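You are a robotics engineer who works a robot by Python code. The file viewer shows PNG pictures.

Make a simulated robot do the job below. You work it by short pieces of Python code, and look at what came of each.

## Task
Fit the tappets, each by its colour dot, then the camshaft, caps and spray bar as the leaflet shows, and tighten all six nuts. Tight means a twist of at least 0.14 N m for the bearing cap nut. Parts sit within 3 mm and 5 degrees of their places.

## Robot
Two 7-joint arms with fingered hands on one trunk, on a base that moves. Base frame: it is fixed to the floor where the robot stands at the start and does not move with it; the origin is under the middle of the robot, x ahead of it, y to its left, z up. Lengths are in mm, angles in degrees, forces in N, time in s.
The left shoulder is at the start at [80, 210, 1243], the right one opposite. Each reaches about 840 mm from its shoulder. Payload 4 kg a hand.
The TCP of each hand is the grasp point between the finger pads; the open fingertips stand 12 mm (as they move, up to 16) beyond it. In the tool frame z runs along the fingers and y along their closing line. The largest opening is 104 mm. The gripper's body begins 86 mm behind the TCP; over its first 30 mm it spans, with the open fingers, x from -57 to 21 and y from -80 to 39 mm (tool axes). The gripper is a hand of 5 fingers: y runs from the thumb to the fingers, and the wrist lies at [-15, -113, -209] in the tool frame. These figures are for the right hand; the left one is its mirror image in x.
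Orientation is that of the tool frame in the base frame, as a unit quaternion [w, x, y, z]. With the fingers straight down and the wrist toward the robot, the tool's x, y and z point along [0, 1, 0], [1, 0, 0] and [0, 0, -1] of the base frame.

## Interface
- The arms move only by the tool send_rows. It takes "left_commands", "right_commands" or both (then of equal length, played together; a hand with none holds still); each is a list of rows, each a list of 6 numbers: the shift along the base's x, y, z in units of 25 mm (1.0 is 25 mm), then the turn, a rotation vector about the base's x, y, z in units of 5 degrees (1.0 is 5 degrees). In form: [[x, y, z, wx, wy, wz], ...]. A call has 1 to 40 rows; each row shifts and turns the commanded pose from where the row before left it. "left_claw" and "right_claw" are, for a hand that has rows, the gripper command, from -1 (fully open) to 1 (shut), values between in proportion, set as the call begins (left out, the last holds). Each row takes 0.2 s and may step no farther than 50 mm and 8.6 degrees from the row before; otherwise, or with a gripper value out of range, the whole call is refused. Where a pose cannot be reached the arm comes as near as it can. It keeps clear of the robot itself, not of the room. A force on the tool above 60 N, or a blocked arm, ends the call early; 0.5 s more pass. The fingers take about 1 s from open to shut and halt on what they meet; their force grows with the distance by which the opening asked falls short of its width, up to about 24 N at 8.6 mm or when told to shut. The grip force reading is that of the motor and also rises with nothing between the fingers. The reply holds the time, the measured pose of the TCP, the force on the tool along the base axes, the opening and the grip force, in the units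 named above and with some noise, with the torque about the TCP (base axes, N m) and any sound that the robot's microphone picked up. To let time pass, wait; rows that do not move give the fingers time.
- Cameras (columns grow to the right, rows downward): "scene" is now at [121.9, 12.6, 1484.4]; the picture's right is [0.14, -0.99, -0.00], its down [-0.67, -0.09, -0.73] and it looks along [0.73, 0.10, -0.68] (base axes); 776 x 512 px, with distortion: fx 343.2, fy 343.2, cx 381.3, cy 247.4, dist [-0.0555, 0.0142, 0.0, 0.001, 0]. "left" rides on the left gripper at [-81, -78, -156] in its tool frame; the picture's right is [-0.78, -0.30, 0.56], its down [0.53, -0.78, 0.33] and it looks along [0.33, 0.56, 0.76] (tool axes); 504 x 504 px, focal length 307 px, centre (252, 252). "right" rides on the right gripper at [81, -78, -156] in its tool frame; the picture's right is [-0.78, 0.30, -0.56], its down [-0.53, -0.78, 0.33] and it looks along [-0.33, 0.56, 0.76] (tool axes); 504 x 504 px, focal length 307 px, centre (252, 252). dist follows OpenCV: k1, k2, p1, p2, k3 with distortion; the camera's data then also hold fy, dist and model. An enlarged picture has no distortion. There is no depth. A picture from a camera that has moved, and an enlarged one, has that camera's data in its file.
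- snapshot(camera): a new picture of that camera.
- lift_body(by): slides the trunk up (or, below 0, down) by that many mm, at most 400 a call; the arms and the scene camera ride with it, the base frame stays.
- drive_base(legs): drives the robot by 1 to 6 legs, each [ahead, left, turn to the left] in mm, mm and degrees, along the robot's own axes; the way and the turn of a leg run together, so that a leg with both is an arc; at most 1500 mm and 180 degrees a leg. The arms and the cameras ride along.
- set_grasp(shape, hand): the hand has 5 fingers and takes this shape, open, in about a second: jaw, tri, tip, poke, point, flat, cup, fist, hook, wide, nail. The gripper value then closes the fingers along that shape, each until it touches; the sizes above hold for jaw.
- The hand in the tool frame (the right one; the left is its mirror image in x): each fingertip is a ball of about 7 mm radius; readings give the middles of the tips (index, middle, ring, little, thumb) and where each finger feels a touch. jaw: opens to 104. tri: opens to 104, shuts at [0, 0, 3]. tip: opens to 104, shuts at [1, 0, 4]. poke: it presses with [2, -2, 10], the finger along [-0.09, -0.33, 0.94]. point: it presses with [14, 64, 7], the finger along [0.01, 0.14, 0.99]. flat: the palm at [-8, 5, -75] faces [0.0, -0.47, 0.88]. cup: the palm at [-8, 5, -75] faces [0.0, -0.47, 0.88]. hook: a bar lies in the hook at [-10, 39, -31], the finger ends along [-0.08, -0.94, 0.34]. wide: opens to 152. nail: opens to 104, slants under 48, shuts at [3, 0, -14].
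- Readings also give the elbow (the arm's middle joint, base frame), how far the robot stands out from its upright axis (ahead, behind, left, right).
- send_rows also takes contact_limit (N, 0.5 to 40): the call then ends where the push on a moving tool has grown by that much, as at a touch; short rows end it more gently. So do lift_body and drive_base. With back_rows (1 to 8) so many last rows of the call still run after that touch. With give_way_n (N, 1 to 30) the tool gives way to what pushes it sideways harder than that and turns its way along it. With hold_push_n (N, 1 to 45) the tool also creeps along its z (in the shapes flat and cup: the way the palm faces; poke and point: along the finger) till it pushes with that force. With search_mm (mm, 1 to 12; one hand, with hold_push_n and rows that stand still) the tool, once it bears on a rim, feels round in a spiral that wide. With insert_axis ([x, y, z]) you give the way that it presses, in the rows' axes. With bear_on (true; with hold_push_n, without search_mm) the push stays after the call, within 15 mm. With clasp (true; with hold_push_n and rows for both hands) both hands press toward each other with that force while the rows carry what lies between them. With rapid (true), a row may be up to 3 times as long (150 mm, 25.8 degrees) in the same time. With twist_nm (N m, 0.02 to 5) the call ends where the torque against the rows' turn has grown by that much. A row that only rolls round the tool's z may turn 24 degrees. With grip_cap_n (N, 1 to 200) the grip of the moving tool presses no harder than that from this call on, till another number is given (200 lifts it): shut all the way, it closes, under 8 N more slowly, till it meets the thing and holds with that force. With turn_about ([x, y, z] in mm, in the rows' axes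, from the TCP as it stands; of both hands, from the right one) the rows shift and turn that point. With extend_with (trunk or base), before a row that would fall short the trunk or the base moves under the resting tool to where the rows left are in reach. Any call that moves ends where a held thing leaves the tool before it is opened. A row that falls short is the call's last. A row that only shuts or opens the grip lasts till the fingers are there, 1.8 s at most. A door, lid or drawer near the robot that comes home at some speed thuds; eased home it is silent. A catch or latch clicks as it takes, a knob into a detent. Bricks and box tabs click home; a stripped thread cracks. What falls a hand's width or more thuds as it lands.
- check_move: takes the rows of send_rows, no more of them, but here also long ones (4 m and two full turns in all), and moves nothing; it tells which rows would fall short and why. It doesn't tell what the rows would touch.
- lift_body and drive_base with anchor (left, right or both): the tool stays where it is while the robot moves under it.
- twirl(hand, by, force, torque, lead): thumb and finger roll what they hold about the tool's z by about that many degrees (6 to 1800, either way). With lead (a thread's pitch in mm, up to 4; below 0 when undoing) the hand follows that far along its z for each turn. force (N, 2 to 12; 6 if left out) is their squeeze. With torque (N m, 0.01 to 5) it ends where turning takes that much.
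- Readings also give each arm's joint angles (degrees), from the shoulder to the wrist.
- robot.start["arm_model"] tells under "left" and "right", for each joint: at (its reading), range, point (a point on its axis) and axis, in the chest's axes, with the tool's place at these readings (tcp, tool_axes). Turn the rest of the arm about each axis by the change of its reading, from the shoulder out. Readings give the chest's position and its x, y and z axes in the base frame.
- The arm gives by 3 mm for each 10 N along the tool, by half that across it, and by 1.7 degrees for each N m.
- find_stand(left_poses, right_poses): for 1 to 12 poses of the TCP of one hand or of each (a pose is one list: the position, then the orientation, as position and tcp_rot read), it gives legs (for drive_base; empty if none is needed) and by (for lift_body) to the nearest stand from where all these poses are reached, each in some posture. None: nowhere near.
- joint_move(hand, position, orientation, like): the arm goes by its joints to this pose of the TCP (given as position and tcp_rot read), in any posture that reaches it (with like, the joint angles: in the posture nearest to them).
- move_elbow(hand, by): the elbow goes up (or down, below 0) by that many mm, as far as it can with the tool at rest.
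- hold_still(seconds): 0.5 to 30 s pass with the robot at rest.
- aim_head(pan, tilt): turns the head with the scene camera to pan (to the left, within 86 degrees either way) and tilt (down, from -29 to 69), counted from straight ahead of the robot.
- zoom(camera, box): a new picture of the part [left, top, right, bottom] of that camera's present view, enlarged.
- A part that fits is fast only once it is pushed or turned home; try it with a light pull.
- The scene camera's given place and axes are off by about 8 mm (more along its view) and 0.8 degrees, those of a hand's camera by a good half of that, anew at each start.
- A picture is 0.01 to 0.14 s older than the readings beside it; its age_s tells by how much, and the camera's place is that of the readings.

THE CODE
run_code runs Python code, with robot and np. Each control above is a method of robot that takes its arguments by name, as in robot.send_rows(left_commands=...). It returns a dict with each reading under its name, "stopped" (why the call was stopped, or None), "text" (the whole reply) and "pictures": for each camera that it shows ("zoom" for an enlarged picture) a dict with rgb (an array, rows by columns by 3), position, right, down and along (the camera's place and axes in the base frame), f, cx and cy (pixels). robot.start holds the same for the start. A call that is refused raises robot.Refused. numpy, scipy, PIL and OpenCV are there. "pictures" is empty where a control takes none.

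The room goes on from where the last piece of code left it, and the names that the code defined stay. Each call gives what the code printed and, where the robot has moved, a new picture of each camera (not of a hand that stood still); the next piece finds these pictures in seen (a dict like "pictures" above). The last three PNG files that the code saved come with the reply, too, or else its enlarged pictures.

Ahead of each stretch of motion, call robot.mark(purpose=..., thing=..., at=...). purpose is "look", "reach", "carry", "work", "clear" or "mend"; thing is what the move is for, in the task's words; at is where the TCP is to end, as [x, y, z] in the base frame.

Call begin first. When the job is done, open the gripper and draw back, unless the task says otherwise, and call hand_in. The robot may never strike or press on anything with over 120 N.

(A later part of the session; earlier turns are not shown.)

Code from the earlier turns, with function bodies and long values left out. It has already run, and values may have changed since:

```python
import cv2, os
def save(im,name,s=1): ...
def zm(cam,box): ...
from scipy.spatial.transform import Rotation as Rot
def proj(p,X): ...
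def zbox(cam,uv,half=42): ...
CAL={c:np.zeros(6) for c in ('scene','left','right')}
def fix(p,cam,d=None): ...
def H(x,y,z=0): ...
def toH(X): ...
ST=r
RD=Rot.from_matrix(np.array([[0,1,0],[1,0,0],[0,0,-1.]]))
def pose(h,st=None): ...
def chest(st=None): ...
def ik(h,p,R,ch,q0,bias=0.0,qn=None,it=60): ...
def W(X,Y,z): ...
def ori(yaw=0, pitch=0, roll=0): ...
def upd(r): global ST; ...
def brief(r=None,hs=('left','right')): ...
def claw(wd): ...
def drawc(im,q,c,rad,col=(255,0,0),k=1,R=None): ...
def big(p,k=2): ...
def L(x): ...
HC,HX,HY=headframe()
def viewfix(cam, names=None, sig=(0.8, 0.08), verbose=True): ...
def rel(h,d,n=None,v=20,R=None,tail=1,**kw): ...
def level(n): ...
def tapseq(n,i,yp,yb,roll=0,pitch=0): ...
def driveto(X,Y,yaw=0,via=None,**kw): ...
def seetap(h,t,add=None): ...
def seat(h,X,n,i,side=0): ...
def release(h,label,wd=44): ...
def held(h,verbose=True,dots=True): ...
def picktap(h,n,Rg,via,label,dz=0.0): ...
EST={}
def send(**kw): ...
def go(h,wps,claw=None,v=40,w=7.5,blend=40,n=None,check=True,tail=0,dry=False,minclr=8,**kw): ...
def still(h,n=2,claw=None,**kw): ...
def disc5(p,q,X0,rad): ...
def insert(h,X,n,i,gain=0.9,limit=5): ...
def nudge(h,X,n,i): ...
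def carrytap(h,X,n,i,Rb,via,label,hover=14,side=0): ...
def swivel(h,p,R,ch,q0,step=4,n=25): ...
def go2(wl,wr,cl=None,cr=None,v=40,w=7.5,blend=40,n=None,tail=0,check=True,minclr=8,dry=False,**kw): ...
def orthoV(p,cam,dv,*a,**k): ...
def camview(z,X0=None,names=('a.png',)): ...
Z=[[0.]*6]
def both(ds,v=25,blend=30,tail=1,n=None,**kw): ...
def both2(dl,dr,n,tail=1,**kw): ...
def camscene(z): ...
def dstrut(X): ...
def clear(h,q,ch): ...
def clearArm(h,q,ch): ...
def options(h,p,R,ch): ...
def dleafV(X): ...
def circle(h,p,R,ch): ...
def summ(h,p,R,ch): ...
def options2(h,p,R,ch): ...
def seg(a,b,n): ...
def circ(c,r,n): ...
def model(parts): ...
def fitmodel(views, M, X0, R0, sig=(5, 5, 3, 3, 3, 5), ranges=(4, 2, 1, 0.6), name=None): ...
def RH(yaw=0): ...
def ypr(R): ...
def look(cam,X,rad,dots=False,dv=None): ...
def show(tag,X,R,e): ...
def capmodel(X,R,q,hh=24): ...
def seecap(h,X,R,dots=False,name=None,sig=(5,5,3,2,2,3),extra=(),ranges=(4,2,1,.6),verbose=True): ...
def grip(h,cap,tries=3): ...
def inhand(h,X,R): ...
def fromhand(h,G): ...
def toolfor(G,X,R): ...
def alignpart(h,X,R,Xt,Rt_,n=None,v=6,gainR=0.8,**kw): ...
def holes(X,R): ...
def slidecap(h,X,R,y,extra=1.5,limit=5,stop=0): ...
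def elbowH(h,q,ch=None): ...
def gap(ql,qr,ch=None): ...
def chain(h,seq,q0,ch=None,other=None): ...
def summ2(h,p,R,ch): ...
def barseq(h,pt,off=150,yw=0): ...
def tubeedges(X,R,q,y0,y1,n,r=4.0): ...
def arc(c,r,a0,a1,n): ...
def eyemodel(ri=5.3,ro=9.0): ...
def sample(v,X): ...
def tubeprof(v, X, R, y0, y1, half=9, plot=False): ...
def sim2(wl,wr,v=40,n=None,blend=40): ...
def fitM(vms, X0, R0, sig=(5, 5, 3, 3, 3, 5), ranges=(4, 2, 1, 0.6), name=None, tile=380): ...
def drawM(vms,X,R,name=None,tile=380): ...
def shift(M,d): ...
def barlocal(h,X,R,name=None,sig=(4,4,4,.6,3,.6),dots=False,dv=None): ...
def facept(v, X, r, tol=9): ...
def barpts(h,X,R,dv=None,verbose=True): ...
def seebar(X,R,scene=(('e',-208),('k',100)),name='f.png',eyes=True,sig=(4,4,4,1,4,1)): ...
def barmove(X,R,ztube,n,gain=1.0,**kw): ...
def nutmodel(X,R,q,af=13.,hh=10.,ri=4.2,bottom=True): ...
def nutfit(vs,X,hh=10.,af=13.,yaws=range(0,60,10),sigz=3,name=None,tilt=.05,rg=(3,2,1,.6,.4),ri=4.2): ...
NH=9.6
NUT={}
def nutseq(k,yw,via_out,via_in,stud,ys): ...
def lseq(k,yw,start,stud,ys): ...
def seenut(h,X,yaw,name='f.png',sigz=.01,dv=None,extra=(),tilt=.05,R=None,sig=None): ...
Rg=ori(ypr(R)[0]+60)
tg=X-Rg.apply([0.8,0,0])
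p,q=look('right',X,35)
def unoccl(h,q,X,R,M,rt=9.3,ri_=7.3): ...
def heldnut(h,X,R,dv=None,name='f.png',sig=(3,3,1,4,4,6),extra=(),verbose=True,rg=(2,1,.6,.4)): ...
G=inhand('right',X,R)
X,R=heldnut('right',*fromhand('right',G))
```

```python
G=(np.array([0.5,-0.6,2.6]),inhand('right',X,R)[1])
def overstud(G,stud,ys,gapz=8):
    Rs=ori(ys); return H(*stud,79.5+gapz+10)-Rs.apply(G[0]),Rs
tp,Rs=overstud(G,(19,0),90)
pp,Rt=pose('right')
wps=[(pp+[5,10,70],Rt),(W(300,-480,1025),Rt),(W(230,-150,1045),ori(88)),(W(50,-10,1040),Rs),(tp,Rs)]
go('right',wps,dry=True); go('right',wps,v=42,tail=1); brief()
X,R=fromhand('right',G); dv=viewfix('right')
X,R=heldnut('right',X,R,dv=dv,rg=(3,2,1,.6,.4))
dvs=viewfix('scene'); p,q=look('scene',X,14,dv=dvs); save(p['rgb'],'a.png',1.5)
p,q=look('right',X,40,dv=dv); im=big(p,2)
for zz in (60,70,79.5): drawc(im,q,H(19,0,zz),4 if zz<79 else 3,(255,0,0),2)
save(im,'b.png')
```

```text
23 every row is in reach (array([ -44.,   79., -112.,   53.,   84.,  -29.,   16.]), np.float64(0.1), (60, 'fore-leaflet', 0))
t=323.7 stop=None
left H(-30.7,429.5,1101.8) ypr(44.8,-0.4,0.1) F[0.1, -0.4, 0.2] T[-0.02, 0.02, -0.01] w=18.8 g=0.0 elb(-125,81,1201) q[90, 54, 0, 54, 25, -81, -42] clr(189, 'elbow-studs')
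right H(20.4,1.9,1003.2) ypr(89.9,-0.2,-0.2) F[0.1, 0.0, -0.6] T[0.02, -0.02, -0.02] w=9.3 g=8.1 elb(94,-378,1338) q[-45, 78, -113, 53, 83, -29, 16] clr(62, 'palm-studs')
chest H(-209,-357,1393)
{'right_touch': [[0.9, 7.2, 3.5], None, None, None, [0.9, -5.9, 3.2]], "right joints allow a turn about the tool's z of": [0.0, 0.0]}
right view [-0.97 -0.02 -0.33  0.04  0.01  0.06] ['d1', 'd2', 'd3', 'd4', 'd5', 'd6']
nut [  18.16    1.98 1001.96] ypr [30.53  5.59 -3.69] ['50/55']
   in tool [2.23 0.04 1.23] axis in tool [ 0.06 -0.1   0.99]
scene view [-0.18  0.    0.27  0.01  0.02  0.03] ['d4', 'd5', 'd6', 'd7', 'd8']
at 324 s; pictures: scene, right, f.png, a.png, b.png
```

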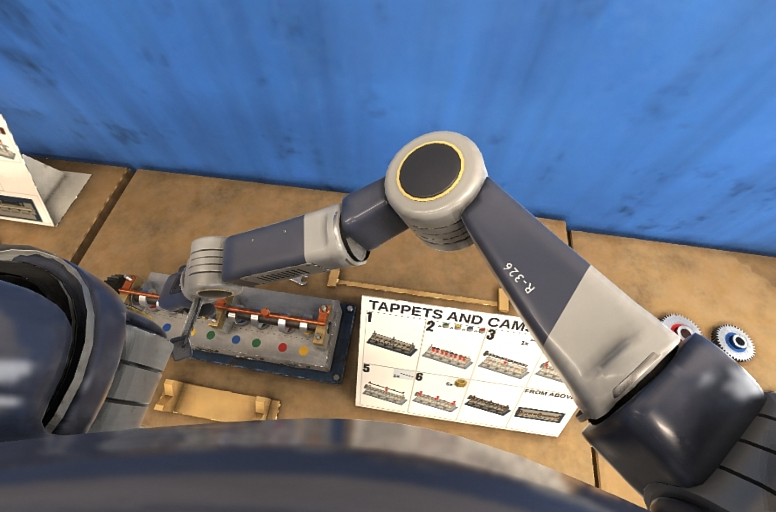

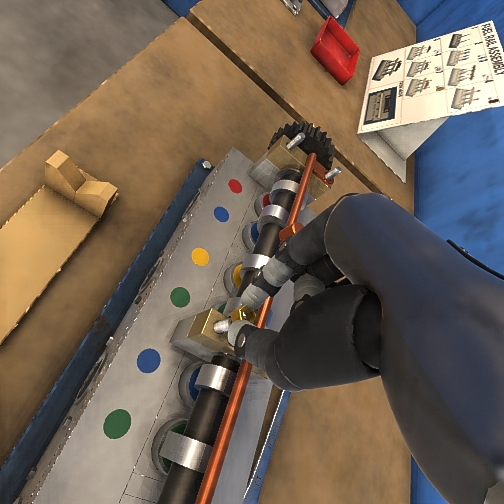

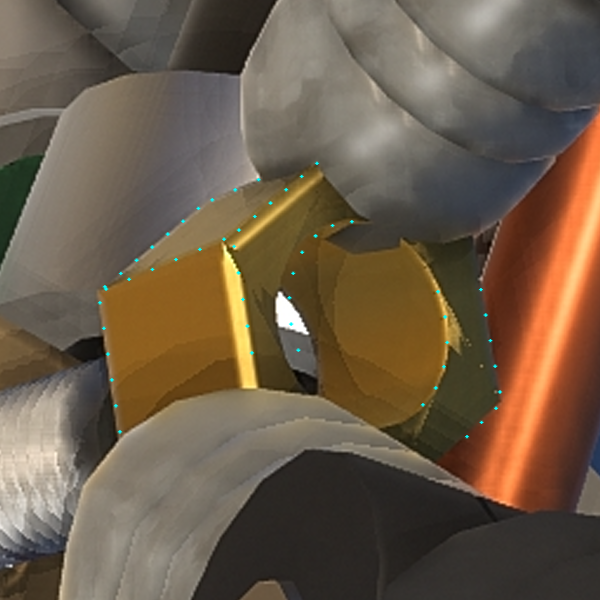

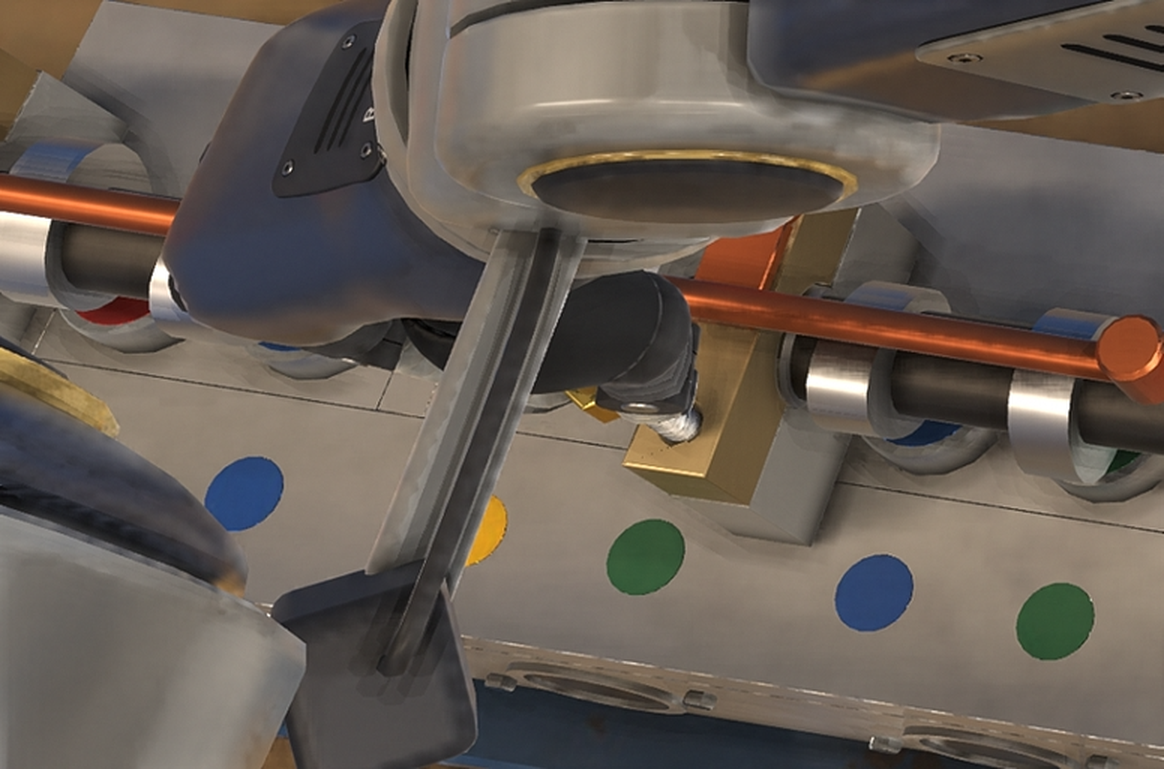

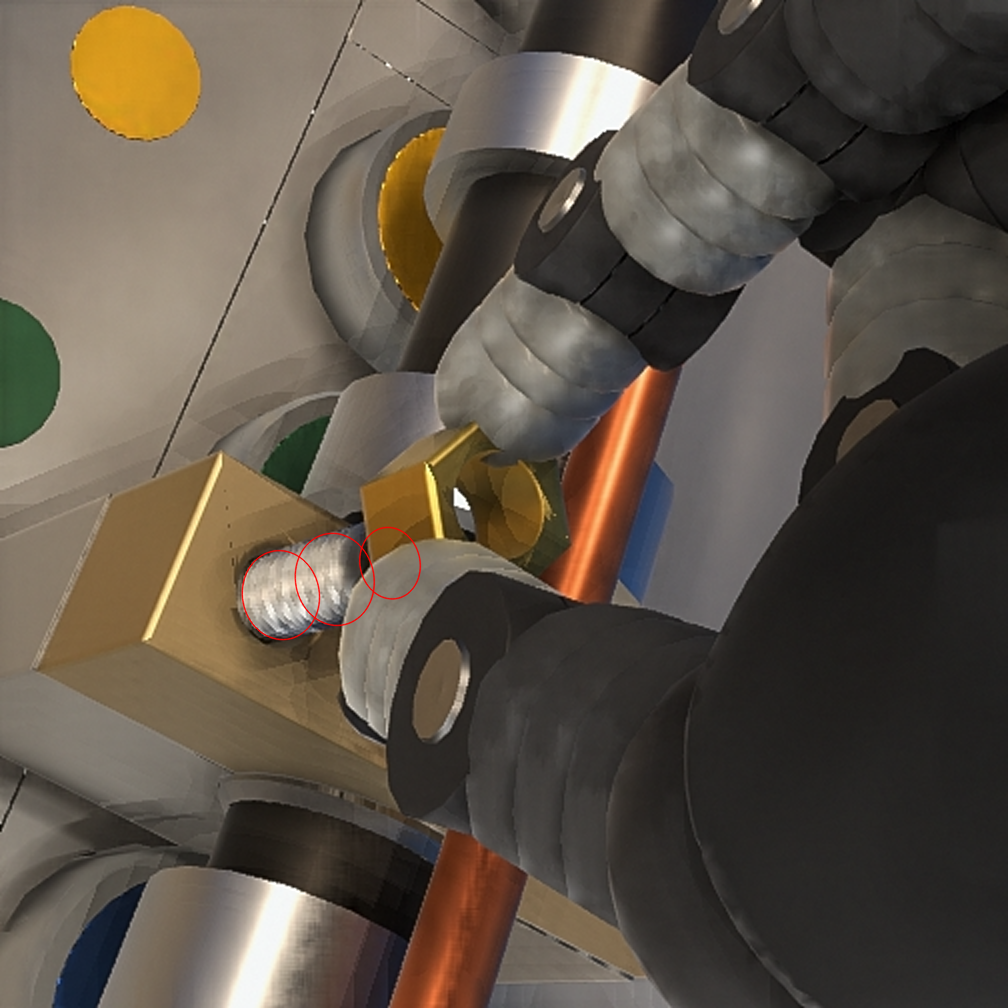

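```python
for s in (-1,1):
    c=robot.check_move(right_commands=[[0,0,0,0,0,s*1.5]]*8); print(s,c['text'][:900],'\n')
c=robot.check_move(right_commands=[[0,0,-.5,0,0,0]]*2+[[0,0,0,0,0,-1.5]]*8); print(c['text'][:600])
MT={}
for h in ('right','left'):
    out=[]
    for i in range(6):
        r=robot.snapshot(camera=h); pc=r['pictures'][h]
        if h+'_position' not in r: print(r.keys()); break
        pp,Rt=pose(h,r); M=np.stack([pc['right'],pc['down'],pc['along']],1)
        out.append(np.concatenate([Rt.inv().apply(np.array(pc['position'])-pp),(Rt.inv().as_matrix()@M).ravel(),pp,pc['position']]))
    if out: out=np.array(out); print(h,out.mean(0).round(3),out.std(0).round(3)); MT[h]=out.mean(0)
```

```text
-1 every row is in reach
right fingertips at the last pose, as now bent (base frame): [[857.0, 721.0, 1000.0], [851.0, 707.0, 1063.0], [855.0, 691.0, 1069.0], [861.0, 680.0, 1074.0], [837.0, 711.0, 1001.0]] 

1 right hand would fall short: row 8 (row 8: joint 4 at its end (1 is at the shoulder); short by 2.0 mm and 7.0 degrees; the last pose is in reach with the trunk moved by -50.0 mm; with extend_with the robot looks for a place from which the rows are in reach)
right fingertips at the last pose, as now bent (base frame): [[838.0, 720.0, 1000.0], [854.0, 722.0, 1063.0], [866.0, 734.0, 1069.0], [872.0, 744.0, 1074.0], [858.0, 708.0, 1001.0]] 

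every row is in reach
right fingertips at the last pose, as now bent (base frame): [[857.0, 721.0, 975.0], [851.0, 707.0, 1038.0], [855.0, 691.0, 1044.0], [861.0, 680.0, 1049.0], [837.0, 711.0, 976.0]]
dict_keys(['stopped', 'text', 'taken', 'pictures'])
dict_keys(['stopped', 'text', 'taken', 'pictures'])
at 324 s; pictures: scene
```

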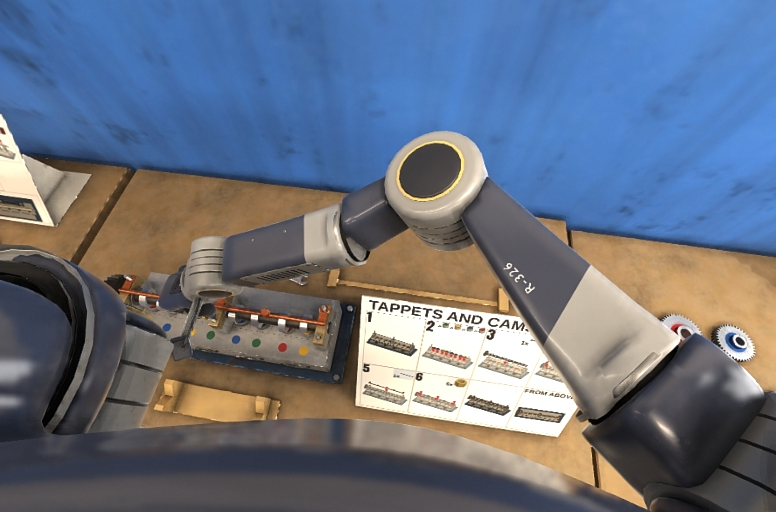

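```python
def camtool(h):
    sx=1 if h=='right' else -1
    M=np.array([[-.78,.30*sx,-.56*sx],[-.53*sx,-.78,.33],[-.33*sx,.56,.76]]).T
    return np.array([81.*sx,-78,-156])+M@CAL[h][:3]
def heldnut2(h,yawrel,dv=None,P=None,name='f.png',tilt=.3,verbose=True):
    P=np.array([.4 if h=='right' else -.4,-.6,2.2]) if P is None else np.array(P,float)
    pp,Rt=pose(h); X=pp+Rt.apply(P); R=Rt*RD.inv()*Rot.from_euler('z',yawrel,degrees=True)
    v=look(h,X-[0,0,4],15,dv=dv); q=v[1]; D=np.linalg.norm(P-camtool(h))
    X=q['position']+Rt.apply(P-camtool(h)); Xn=X.copy()
    for rr in ((1.5,1,.6,.4),(.8,.5,.3)):
        vms=[(*v,unoccl(h,q,Xn,R,nutmodel(Xn,R,q,13,NH)))]
        Xn,R,e=fitM(vms,Xn,R,sig=(2,2,.05,tilt,tilt,5),ranges=rr)
        d=Xn-q['position']; Xn=q['position']+d*D/np.linalg.norm(d)
    if name: drawM(vms,Xn,R,name,tile=600)
    if verbose: show('nut',Xn,R,e); print('   off the pinch',Rt.inv().apply(Xn-X).round(2),'bottom',toH(Xn+R.apply([0,0,-10])).round(2))
    return Xn,R
for i in range(2):
    dv=viewfix('right',verbose=False); X,R=heldnut2('right',1.5,dv)
```

```text
nut [  18.89    2.5  1000.09] ypr [90.77  0.26 -0.24] ['55/55']
   off the pinch [-0.12  0.61 -0.34] bottom [18.93  2.46 85.08]
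nut [  18.89    2.51 1000.09] ypr [90.82  0.26 -0.24] ['55/55']
   off the pinch [-0.12  0.61 -0.35] bottom [18.93  2.46 85.08]
at 324 s; pictures: f.png
```

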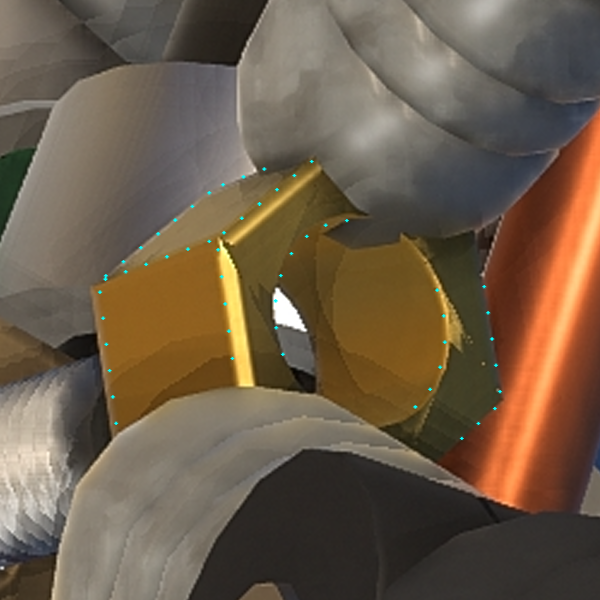

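```python
dvs=viewfix('scene',verbose=False); v=look('scene',X,14,dv=dvs)
def wire(v,X,R,k=5,half=60):
    p,q=v; c=proj(q,X-[0,0,5]); u0=(c-half).astype(int); im=p['rgb'][max(u0[1],0):u0[1]+2*half,max(u0[0],0):u0[0]+2*half]; u0=np.maximum(u0,0)
    im=np.ascontiguousarray(cv2.resize(im,None,fx=k,fy=k,interpolation=cv2.INTER_CUBIC))
    for u in (proj(q,X+R.apply(nutmodel(X,R,q,13,NH)[0]))-u0)*k-.5: cv2.circle(im,(int(u[0]*16),int(u[1]*16)),24,(0,255,255),-1,cv2.LINE_AA,4)
    return im
save(wire(v,X,R,k=7),'a.png')
```

```text
at 324 s; pictures: a.png
```

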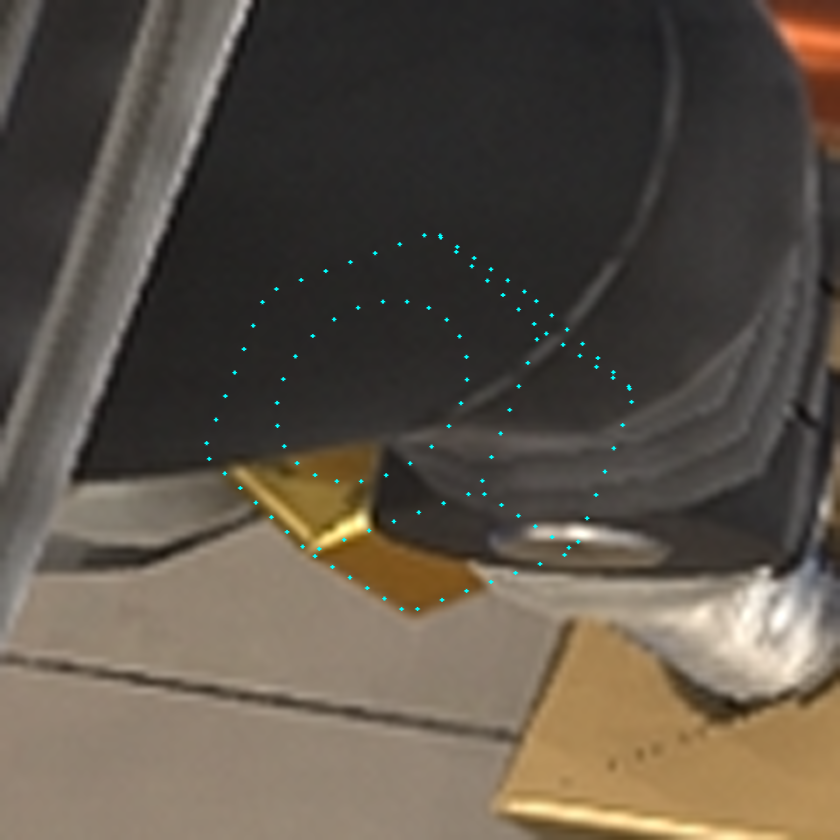

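```python
def nutalign(h,X,R,stud,zb=81.5,gain=.85,n=2):
    B=X+R.apply([0,0,-10]); d=H(*stud,zb)-B; d[:2]*=gain
    send(**{h+'_commands':[[*L(d/25/n),0,0,0]]*n+Z},contact_limit=2.5); brief(hs=[h])
nutalign('right',X,R,(19,0))
dv=viewfix('right',verbose=False); X,R=heldnut2('right',1.5,dv)
```

```text
t=325.1 stop=None
right H(19.0,0.1,1000.8) ypr(90.0,-0.1,-0.2) F[-0.1, -0.4, 0.5] T[-0.01, 0.0, 0.02] w=9.0 g=7.8 elb(90,-380,1339) q[-44, 78, -113, 54, 83, -28, 17] clr(60, 'palm-studs')
chest H(-209,-357,1393)
{'right_touch': [[1.2, 5.5, 4.4], None, None, None, [1.3, -6.8, 3.0]], "right joints allow a turn about the tool's z of": [0.0, 0.0]}
nut [ 18.69  -0.06 997.42] ypr [88.31  0.15 -0.29] ['52/52']
   off the pinch [-0.37  0.16 -0.26] bottom [18.74 -0.09 82.42]
at 325 s; pictures: scene, f.png
```

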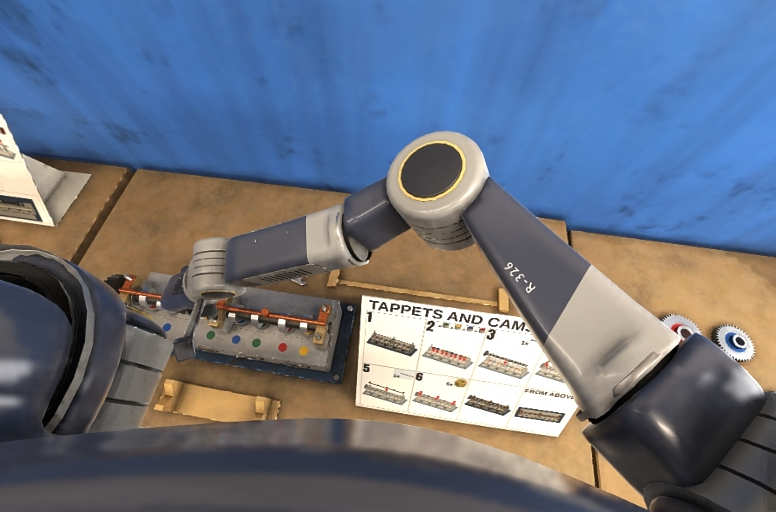

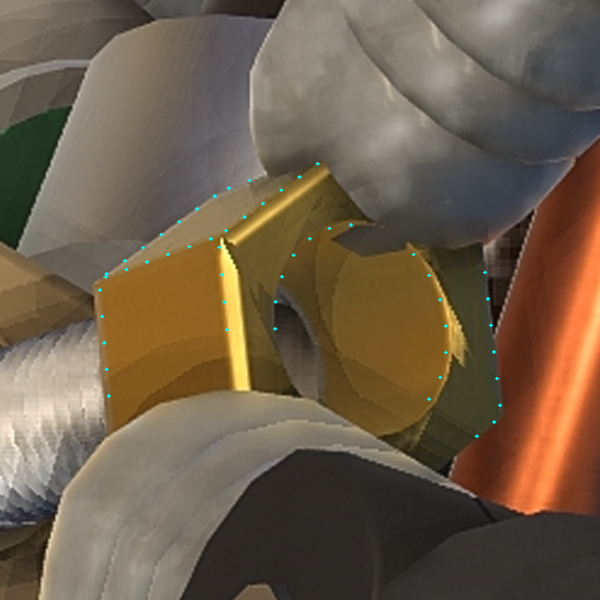

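```python
send(right_commands=[[0,0,-1.5/25,0,0,0]]*14,contact_limit=2.5); brief(hs=['right'])
dv=viewfix('right',verbose=False); X,R=heldnut2('right',1.5,dv)
p,q=look('right',X,30,dv=dv); im=big(p,2)
for zz in (60,70,79.5): drawc(im,q,H(19,0,zz),4 if zz<79 else 3,(255,0,0),2)
save(im,'b.png')
```

```text
t=328.7 stop=stopped in row 14 (right hand): the force on the tool changed by as much as was asked; the commanded pose now lies on the row's line, as far along as the tool got
right H(20.2,-0.8,980.7) ypr(90.0,-0.1,-0.2) F[-1.2, 0.4, 0.3] T[0.02, -0.02, 0.01] w=10.5 g=7.5 elb(85,-377,1328) q[-46, 76, -114, 51, 84, -27, 15] clr(40, 'palm-studs')
chest H(-211,-358,1390)
{'right_touch': [[0.6, 6.1, 3.8], None, None, None, [1.2, -6.5, 2.8]], "right joints allow a turn about the tool's z of": [0.0, 0.0], 'stopped in row 14 (right hand)': "the force on the tool changed by as much as was asked; the commanded pose now lies on the row's line, as far along as the tool got"}
nut [ 20.06   0.64 977.91] ypr [89.02  0.3   3.13] ['55/61']
   off the pinch [-0.01  0.12 -0.06] bottom [19.51  0.6  62.92]
at 329 s; pictures: scene, right, f.png, b.png
```

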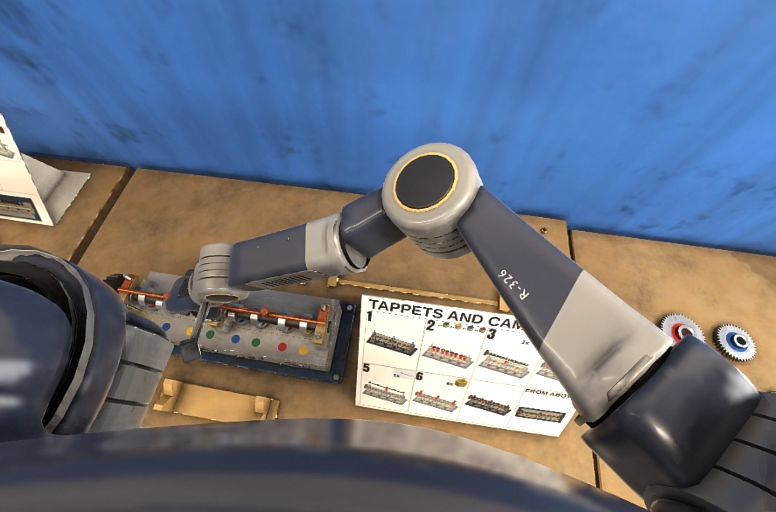

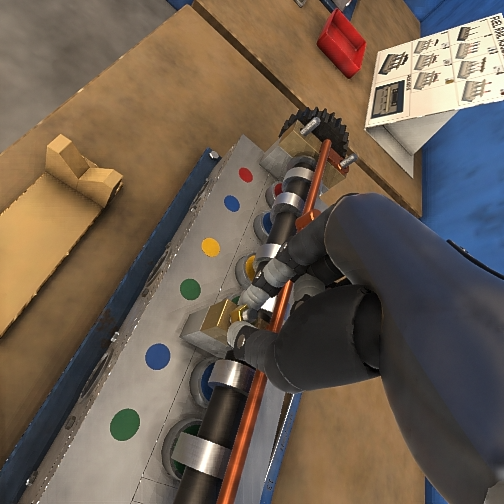

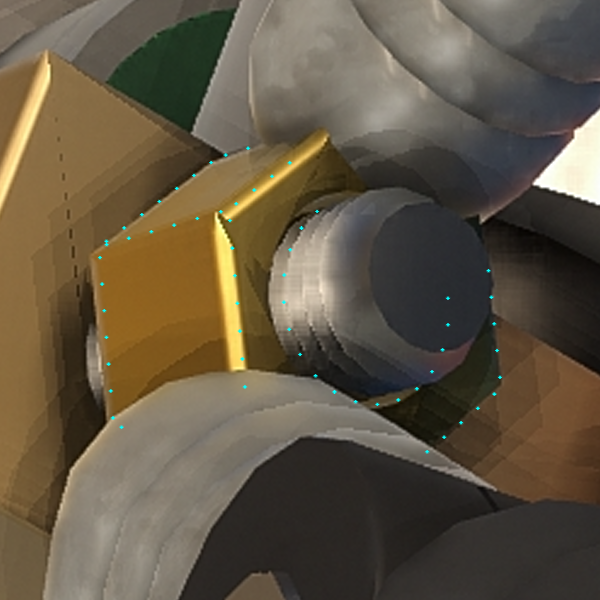

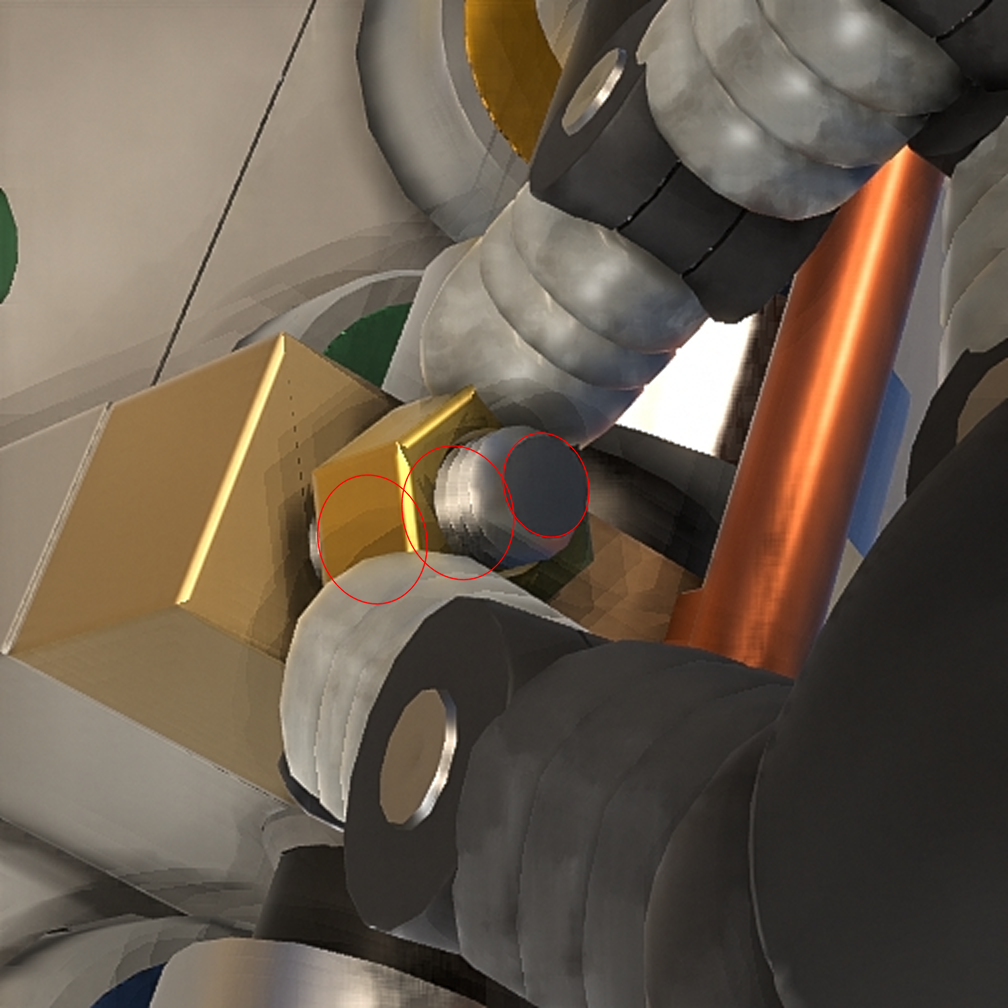

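```python
def studmask(q,X,R,M,stud):
    P,T=M; Xw=X+R.apply(P); o=q['position']; keep=np.ones(len(P),bool); v=Xw-o
    for z_ in np.arange(X[2]+1.5,984,1.5):
        c=W(*stud,z_); t=np.clip(((c-o)@v.T)/(v*v).sum(1),0,1); keep&=np.linalg.norm(o+t[:,None]*v-c,axis=1)>4.1
    return P[keep],T[keep]
def nutz(h,stud,z0,yaws=range(0,60,12),dzs=(-1.5,0,1.5),name='f.png',cams=None,verbose=True,occl=True):
    vs=[look(c,W(*stud,z0-4),17,dots=True) for c in (cams or [h])]; best=None
    for dz in dzs:
        for yw in yaws:
            X=W(*stud,z0+dz); R=RH(yw)
            for rr in ((1.5,1,.6),(.6,.4)):
                vms=[]
                for v in vs:
                    M=studmask(v[1],X,R,nutmodel(X,R,v[1],13,NH),stud)
                    vms.append((*v,unoccl(h,v[1],X,R,M) if occl else M))
                X,R,e=fitM(vms,X,R,sig=(.12,.12,3,.1,.1,10),ranges=rr)
            a=sum(int(s.split('/')[0]) for s in e); b=sum(int(s.split('/')[1]) for s in e); sc=a-(b-a)*2
            if best is None or sc>best[0]: best=(sc,X,R,vms,e)
    sc,X,R,vms,e=best
    if name: drawM(vms,X,R,name,tile=600)
    if verbose: print('nut top',toH(X).round(2),'gap to seat %.2f'%(X[2]-(975 if stud[0]<40 else 979)),'yaw',(ypr(R)[0]%60).round(1),'tilt',ypr(R)[1:],e)
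    return X,R
X,R=nutz('right',(19,0),979,yaws=(29,),name='a.png')
robot.mark(purpose='work',thing='first nut, run down and tighten',at=L(W(19,0,977)))
r=upd(robot.twirl(hand='right',by=360,force=6,torque=0.18,lead=1.25)); EST.clear()
print(r['text'][:1500]); brief(hs=['right'])
X,R=nutz('right',(19,0),978)
```

```text
nut top [19.03 -0.06 74.05] gap to seat 4.06 yaw 28.8 tilt [0. 0.] ['50/54']
t: 345.3
left_position: [819.7, 1145.8, 1101.8]
left_tcp_rot: [-0.002, 0.408, 0.913, -0.003]
left_force: [-0.7, -0.1, -0.8]
left_wrist_torque: [0.02, -0.01, -0.01]
left_grip_width: 18.8
left_gripper_force: 0.0
left_shape: tri
left_fingertips: [[-7.3, 16.8, 3.4], [7.5, 15.7, 4.1], [25.7, -6.8, -54.3], [36.2, -8.0, -61.9], [0.2, -16.9, 3.5]]
left_joint angles: [89.8, 54.2, 0.1, 54.2, 24.8, -81.1, -42.2]
left_elbow: [710.0, 801.9, 1200.4]
right_position: [848.6, 713.3, 979.3]
right_tcp_rot: [0.002, 0.026, 1.0, -0.001]
right_force: [0.8, 0.4, -0.4]
right_wrist_torque: [-0.01, 0.02, -0.01]
right_grip_width: 19.7
right_gripper_force: 0.1
right_shape: tip
right_fingertips: [[3.6, 14.7, 3.7], [-9.3, -3.2, -50.9], [-25.0, -5.8, -59.0], [-36.9, -6.7, -65.2], [-3.0, -15.4, 2.5]]
right_joint angles: [-45.4, 76.2, -113.7, 50.6, 83.8, -26.7, 14.9]
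right_elbow: [897.4, 334.4, 1325.5]
trunk travel left (down, up): [-767.0, 73.0]
robot x, y, heading: [600.0, 363.8, -3.5]
stands out: [365.0, 270.0, 852.0, 299.0]
chest position: [599.4, 368.2, 1390.0]
chest axes: [[0.9979, -0.0647, -0.0007], [0.0647, 0.9979, -0.0014], [0.0008, 0.0014, 1.0]]
head pan, tilt: [9.9, 62.1]
fingers rolled: 365.0
strokes: 8
t=345.3 stop=None
right H(20.5,-0.9,979.3) ypr(90.0,-0.1,-0.2) F[0.8, 0.4, -0.4] T[-0.01, 0.02, -0.01] w=19.7 g=0.1 elb(89,-377,1326) q[-45, 76, -114, 51, 84, -27, 15] clr(38, 'palm-studs')
chest H(-211,-358,1390)
{'fingers rolled': 365.0, 'strokes': 8}
nut top [18.95 -0.01 72.41] gap to seat 2.41 yaw 6.0 tilt [0.01 0.01] ['74/75']
at 345 s; pictures: scene, right, a.png, f.png
```

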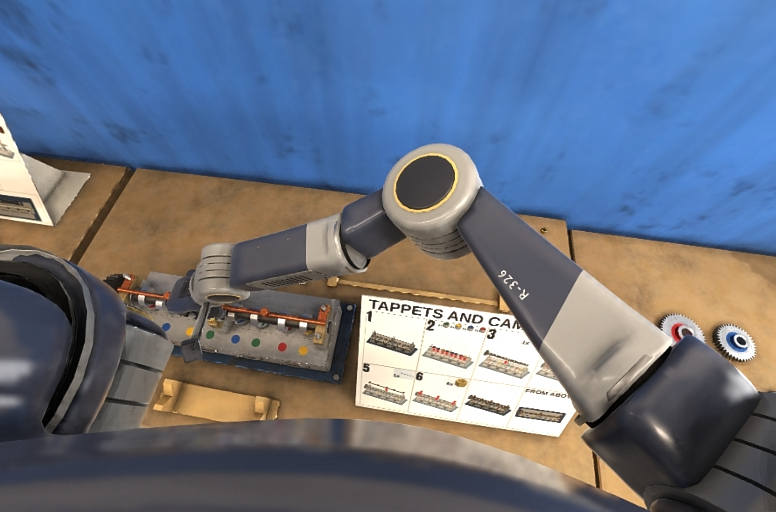

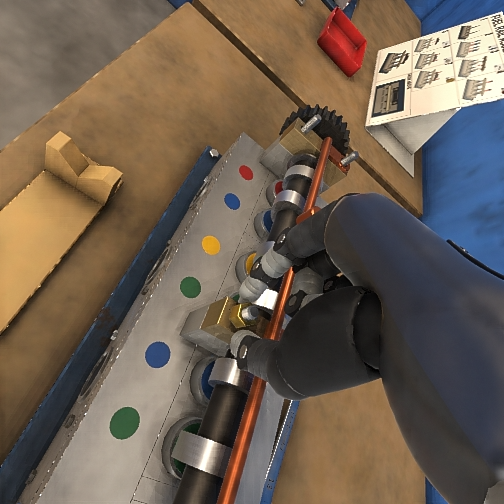

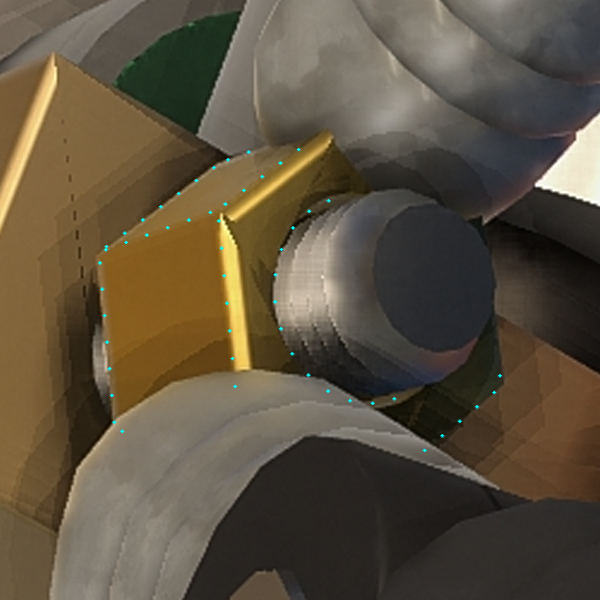

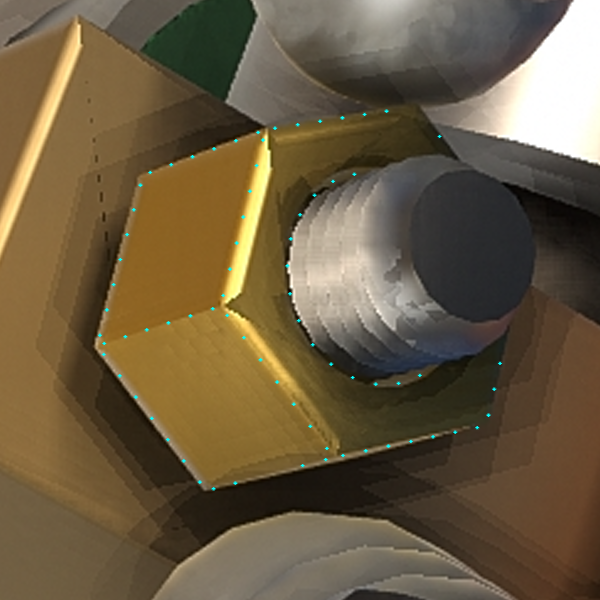

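```python
r=upd(robot.twirl(hand='right',by=1080,force=6,torque=0.2,lead=1.7)); EST.clear()
brief(hs=['right']); print(r['right_fingertips'])
X,R=nutz('right',(19,0),975.5)
```

```text
t=399.3 stop=the wrist has no room to roll
right H(18.8,-0.8,976.2) ypr(90.0,-0.1,-0.2) F[-1.0, -0.5, -0.1] T[-0.02, 0.02, 0.01] w=11.0 g=9.5 elb(86,-375,1323) q[-46, 75, -113, 50, 83, -26, 15] clr(33, 'palm-studs')
chest H(-211,-358,1390)
{'left_mean force': [-0.05, -0.06, -0.03], 'right_mean force': [0.0, 0.02, -0.04], 'right_touch': [[0.2, 7.3, 2.7], None, None, None, [0.4, -6.9, 3.0]], 'fingers rolled': 997.0, 'strokes': 23}
[[0.8, 11.4, 2.8], [-8.3, -1.8, -59.2], [-24.7, -3.8, -66.1], [-37.4, -5.2, -71.5], [-0.2, -11.8, 2.3]]
nut top [18.99  0.08 69.95] gap to seat -0.04 yaw 39.5 tilt [ 0. -0.] ['41/41']
at 399 s; pictures: scene, right, f.png
```

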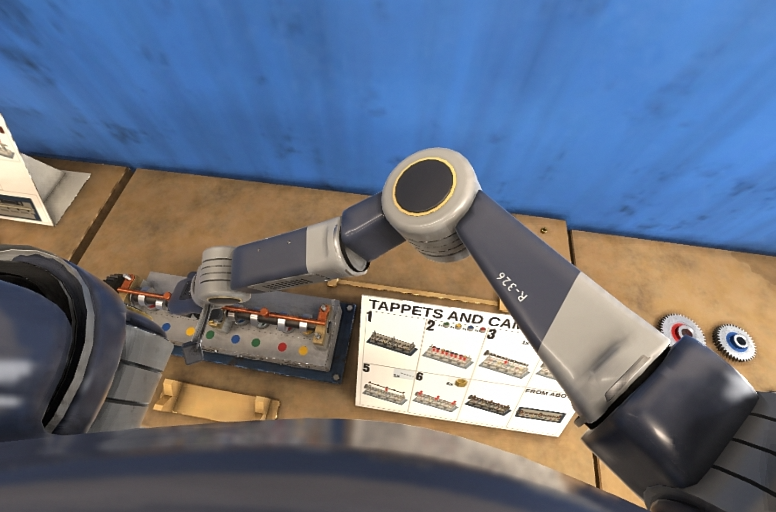

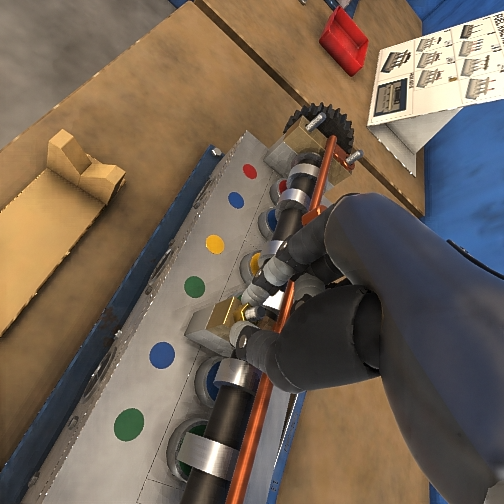

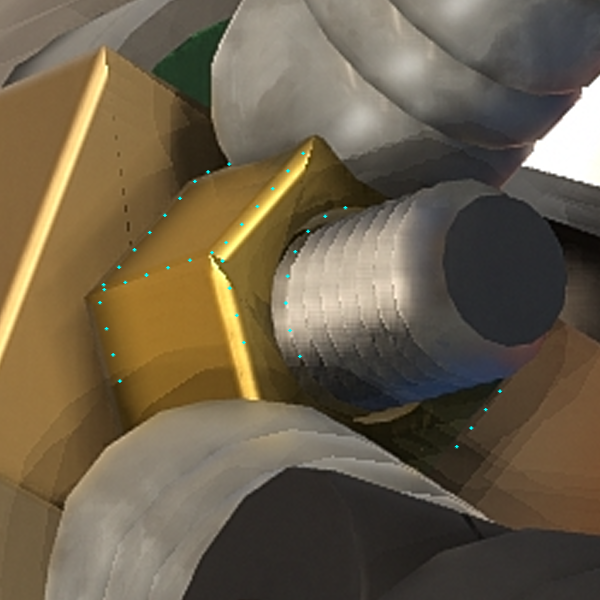

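```python
pp,Rt=pose('right'); q=np.array(ST['right_joint angles'])
for y_ in (80,70,60,50,40):
    q,e=ik('right',pp,ori(y_),chest(),q); print(y_,q.round(),gap(ST['left_joint angles'],q),clear('right',q,chest()))
grip('right',24); T0=np.array(ST['right_wrist_torque']); print(T0,ST['right_force'])
send(right_commands=[[0,0,0,0,0,-2.5/5]]*14,twist_nm=0.2); brief(hs=['right']); print(ST['right_fingertips'])
X,R=nutz('right',(19,0),975,dzs=(0,))
```

```text
80 [ -47.   78. -118.   53.   71.  -28.   41.] (68, 'upper', 'cam') (36, 'palm-studs')
70 [ -50.   79. -120.   54.   61.  -33.   60.] (53, 'upper', 'cam') (36, 'palm-studs')
60 [ -52.   79. -119.   54.   56.  -40.   74.] (39, 'upper', 'cam') (36, 'palm-studs')
50 [ -55.   78. -118.   52.   55.  -47.   84.] (23, 'elbow', 'cam') (36, 'palm-studs')
40 [ -58.   77. -117.   48.   55.  -54.   91.] (9, 'elbow', 'cam') (36, 'palm-studs')
grip 24.0 8.9 [[0.3, 7.0, 3.1], None, None, None, [-0.2, -6.6, 1.5]]
[0.04 0.   0.01] [-0.5, -1.1, -0.3]
t=403.1 stop=stopped in row 11 (right hand): the torque grew by the amount asked; the commanded pose is now the measured one
right H(19.8,-0.1,975.1) ypr(66.0,0.0,0.4) F[-1.0, 0.1, -0.6] T[0.11, 0.02, 0.23] w=7.3 g=23.8 elb(70,-355,1334) q[-51, 77, -118, 53, 57, -36, 66] clr(33, 'palm-studs')
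chest H(-210,-357,1394)
{'right_touch': [[-1.2, 8.0, 6.8], None, None, None, [-1.8, -7.2, 1.9]], "right joints allow a turn about the tool's z of": [60.0, -10.0], 'stopped in row 11 (right hand)': 'the torque grew by the amount asked; the commanded pose is now the measured one'}
[[2.0, 9.9, 3.2], [-9.0, -1.5, -58.6], [-25.5, -4.2, -65.8], [-36.6, -5.5, -71.1], [-3.8, -11.4, 2.3]]
nut top [19.02 -0.06 69.46] gap to seat -0.53 yaw 31.8 tilt [-0.01 -0.  ] ['45/48']
at 403 s; pictures: scene, right, f.png
```

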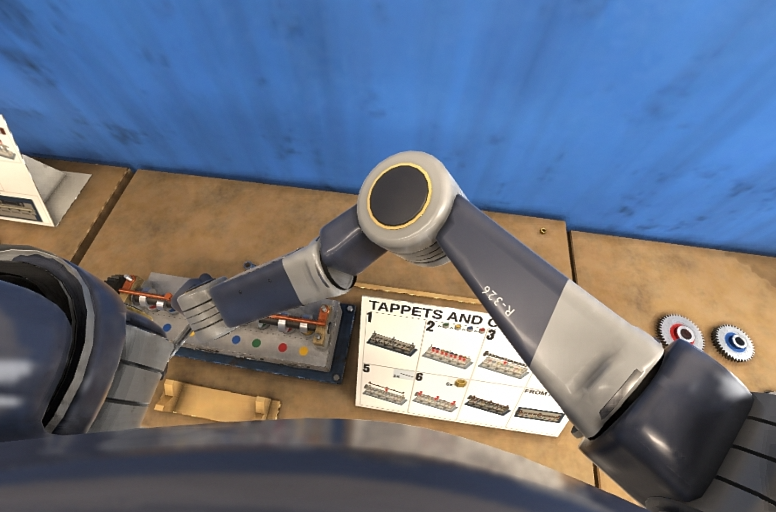

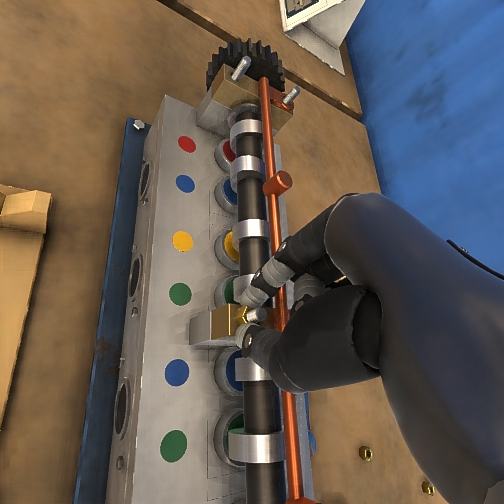

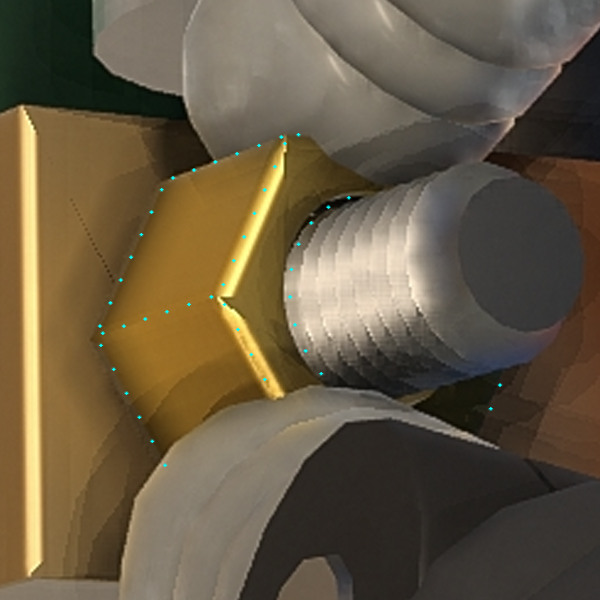

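```python
send(right_commands=[[0,0,.2/25,0,0,-1.5/5]]*4+Z); brief(hs=['right']); print(ST['right_fingertips'])
X,R=nutz('right',(19,0),974.6,dzs=(0,),yaws=(24,30))
print([l for l in ST['text'].split('\n') if 'sound' in l.lower() or 'hear' in l.lower()])
```

```text
t=404.4 stop=None
right H(19.3,0.3,975.2) ypr(60.1,0.2,0.6) F[-1.6, -0.6, -0.4] T[0.17, 0.02, 0.29] w=7.2 g=24.1 elb(64,-356,1331) q[-52, 77, -118, 53, 54, -40, 74] clr(34, 'palm-studs')
chest H(-210,-358,1394)
{'right_touch': [[-2.6, 9.0, 8.7], None, None, None, [-1.9, -8.2, 1.4]], "right joints allow a turn about the tool's z of": [50.0, -20.0]}
[[2.0, 9.9, 3.2], [-9.0, -1.5, -58.6], [-25.5, -4.2, -65.8], [-36.6, -5.5, -71.1], [-3.9, -11.8, 1.7]]
nut top [19.02 -0.06 69.4 ] gap to seat -0.59 yaw 27.6 tilt [-0.01  0.  ] ['42/46']
[]
at 404 s; pictures: scene, right, f.png
```

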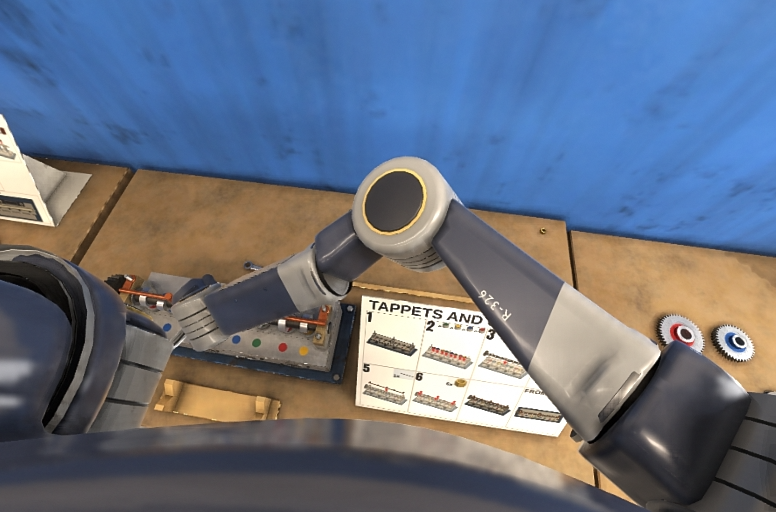

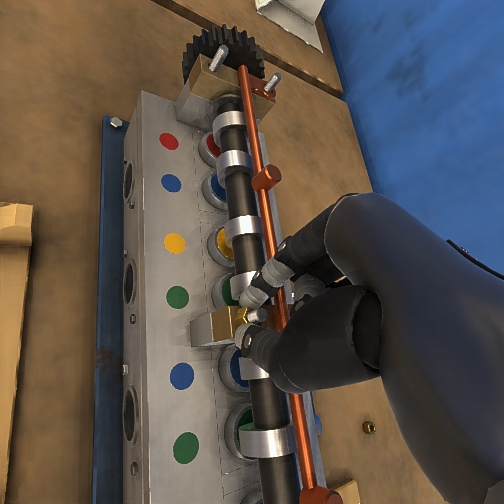

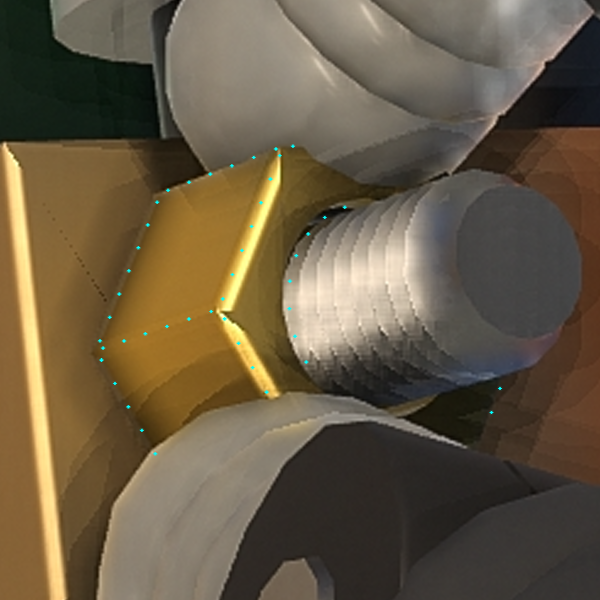

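```python
TQ={(19,0):0.29}
via=release('right','first nut',wd=24)
pp,Rt=pose('right'); X6=NUT[6][0]; Y6=-33
wps=[(pp+[0,0,35],Rt),(W(50,-15,1045),ori(62)),(W(230,-200,1045),ori(45)),(W(365,-620,1000),ori(Y6)),(X6-HX*6+[0,0,48],ori(Y6))]
go('right',wps,dry=True,blend=25)
robot.mark(purpose='reach',thing='second nut',at=L([*X6[:2],831]))
go('right',wps,v=42,blend=25,tail=1); brief(hs=['right'])
X,R=seenut('right',X6,NUT[6][1])
a=zm('scene',zbox('scene',proj(fix(robot.snapshot(camera='scene')['pictures']['scene'],'scene'),X6+[0,0,80]))); save(a['rgb'],'a.png',1.3)
```

```text
26 every row is in reach (array([  30.,   69., -132.,   42.,   52.,  -31.,   90.]), np.float64(0.1), (17, 'fing-wall', 25))
t=411.6 stop=None
right H(411.7,-711.1,877.6) ypr(-33.0,0.2,-0.2) F[-0.7, -0.2, 0.0] T[0.03, -0.03, -0.01] w=25.3 g=0.1 elb(88,-738,1277) q[33, 66, -122, 43, 44, -35, 86] clr(20, 'fing-wall')
chest H(-210,-358,1393)
{"right joints allow a turn about the tool's z of": [50.0, -20.0]}
nut [ 415.42 -710.3   829.6 ] ypr [27.81  0.   -0.  ] ['110/111']
   in tool [ 2.86  2.53 48.  ]
at 412 s; pictures: scene, right, f.png, a.png
```

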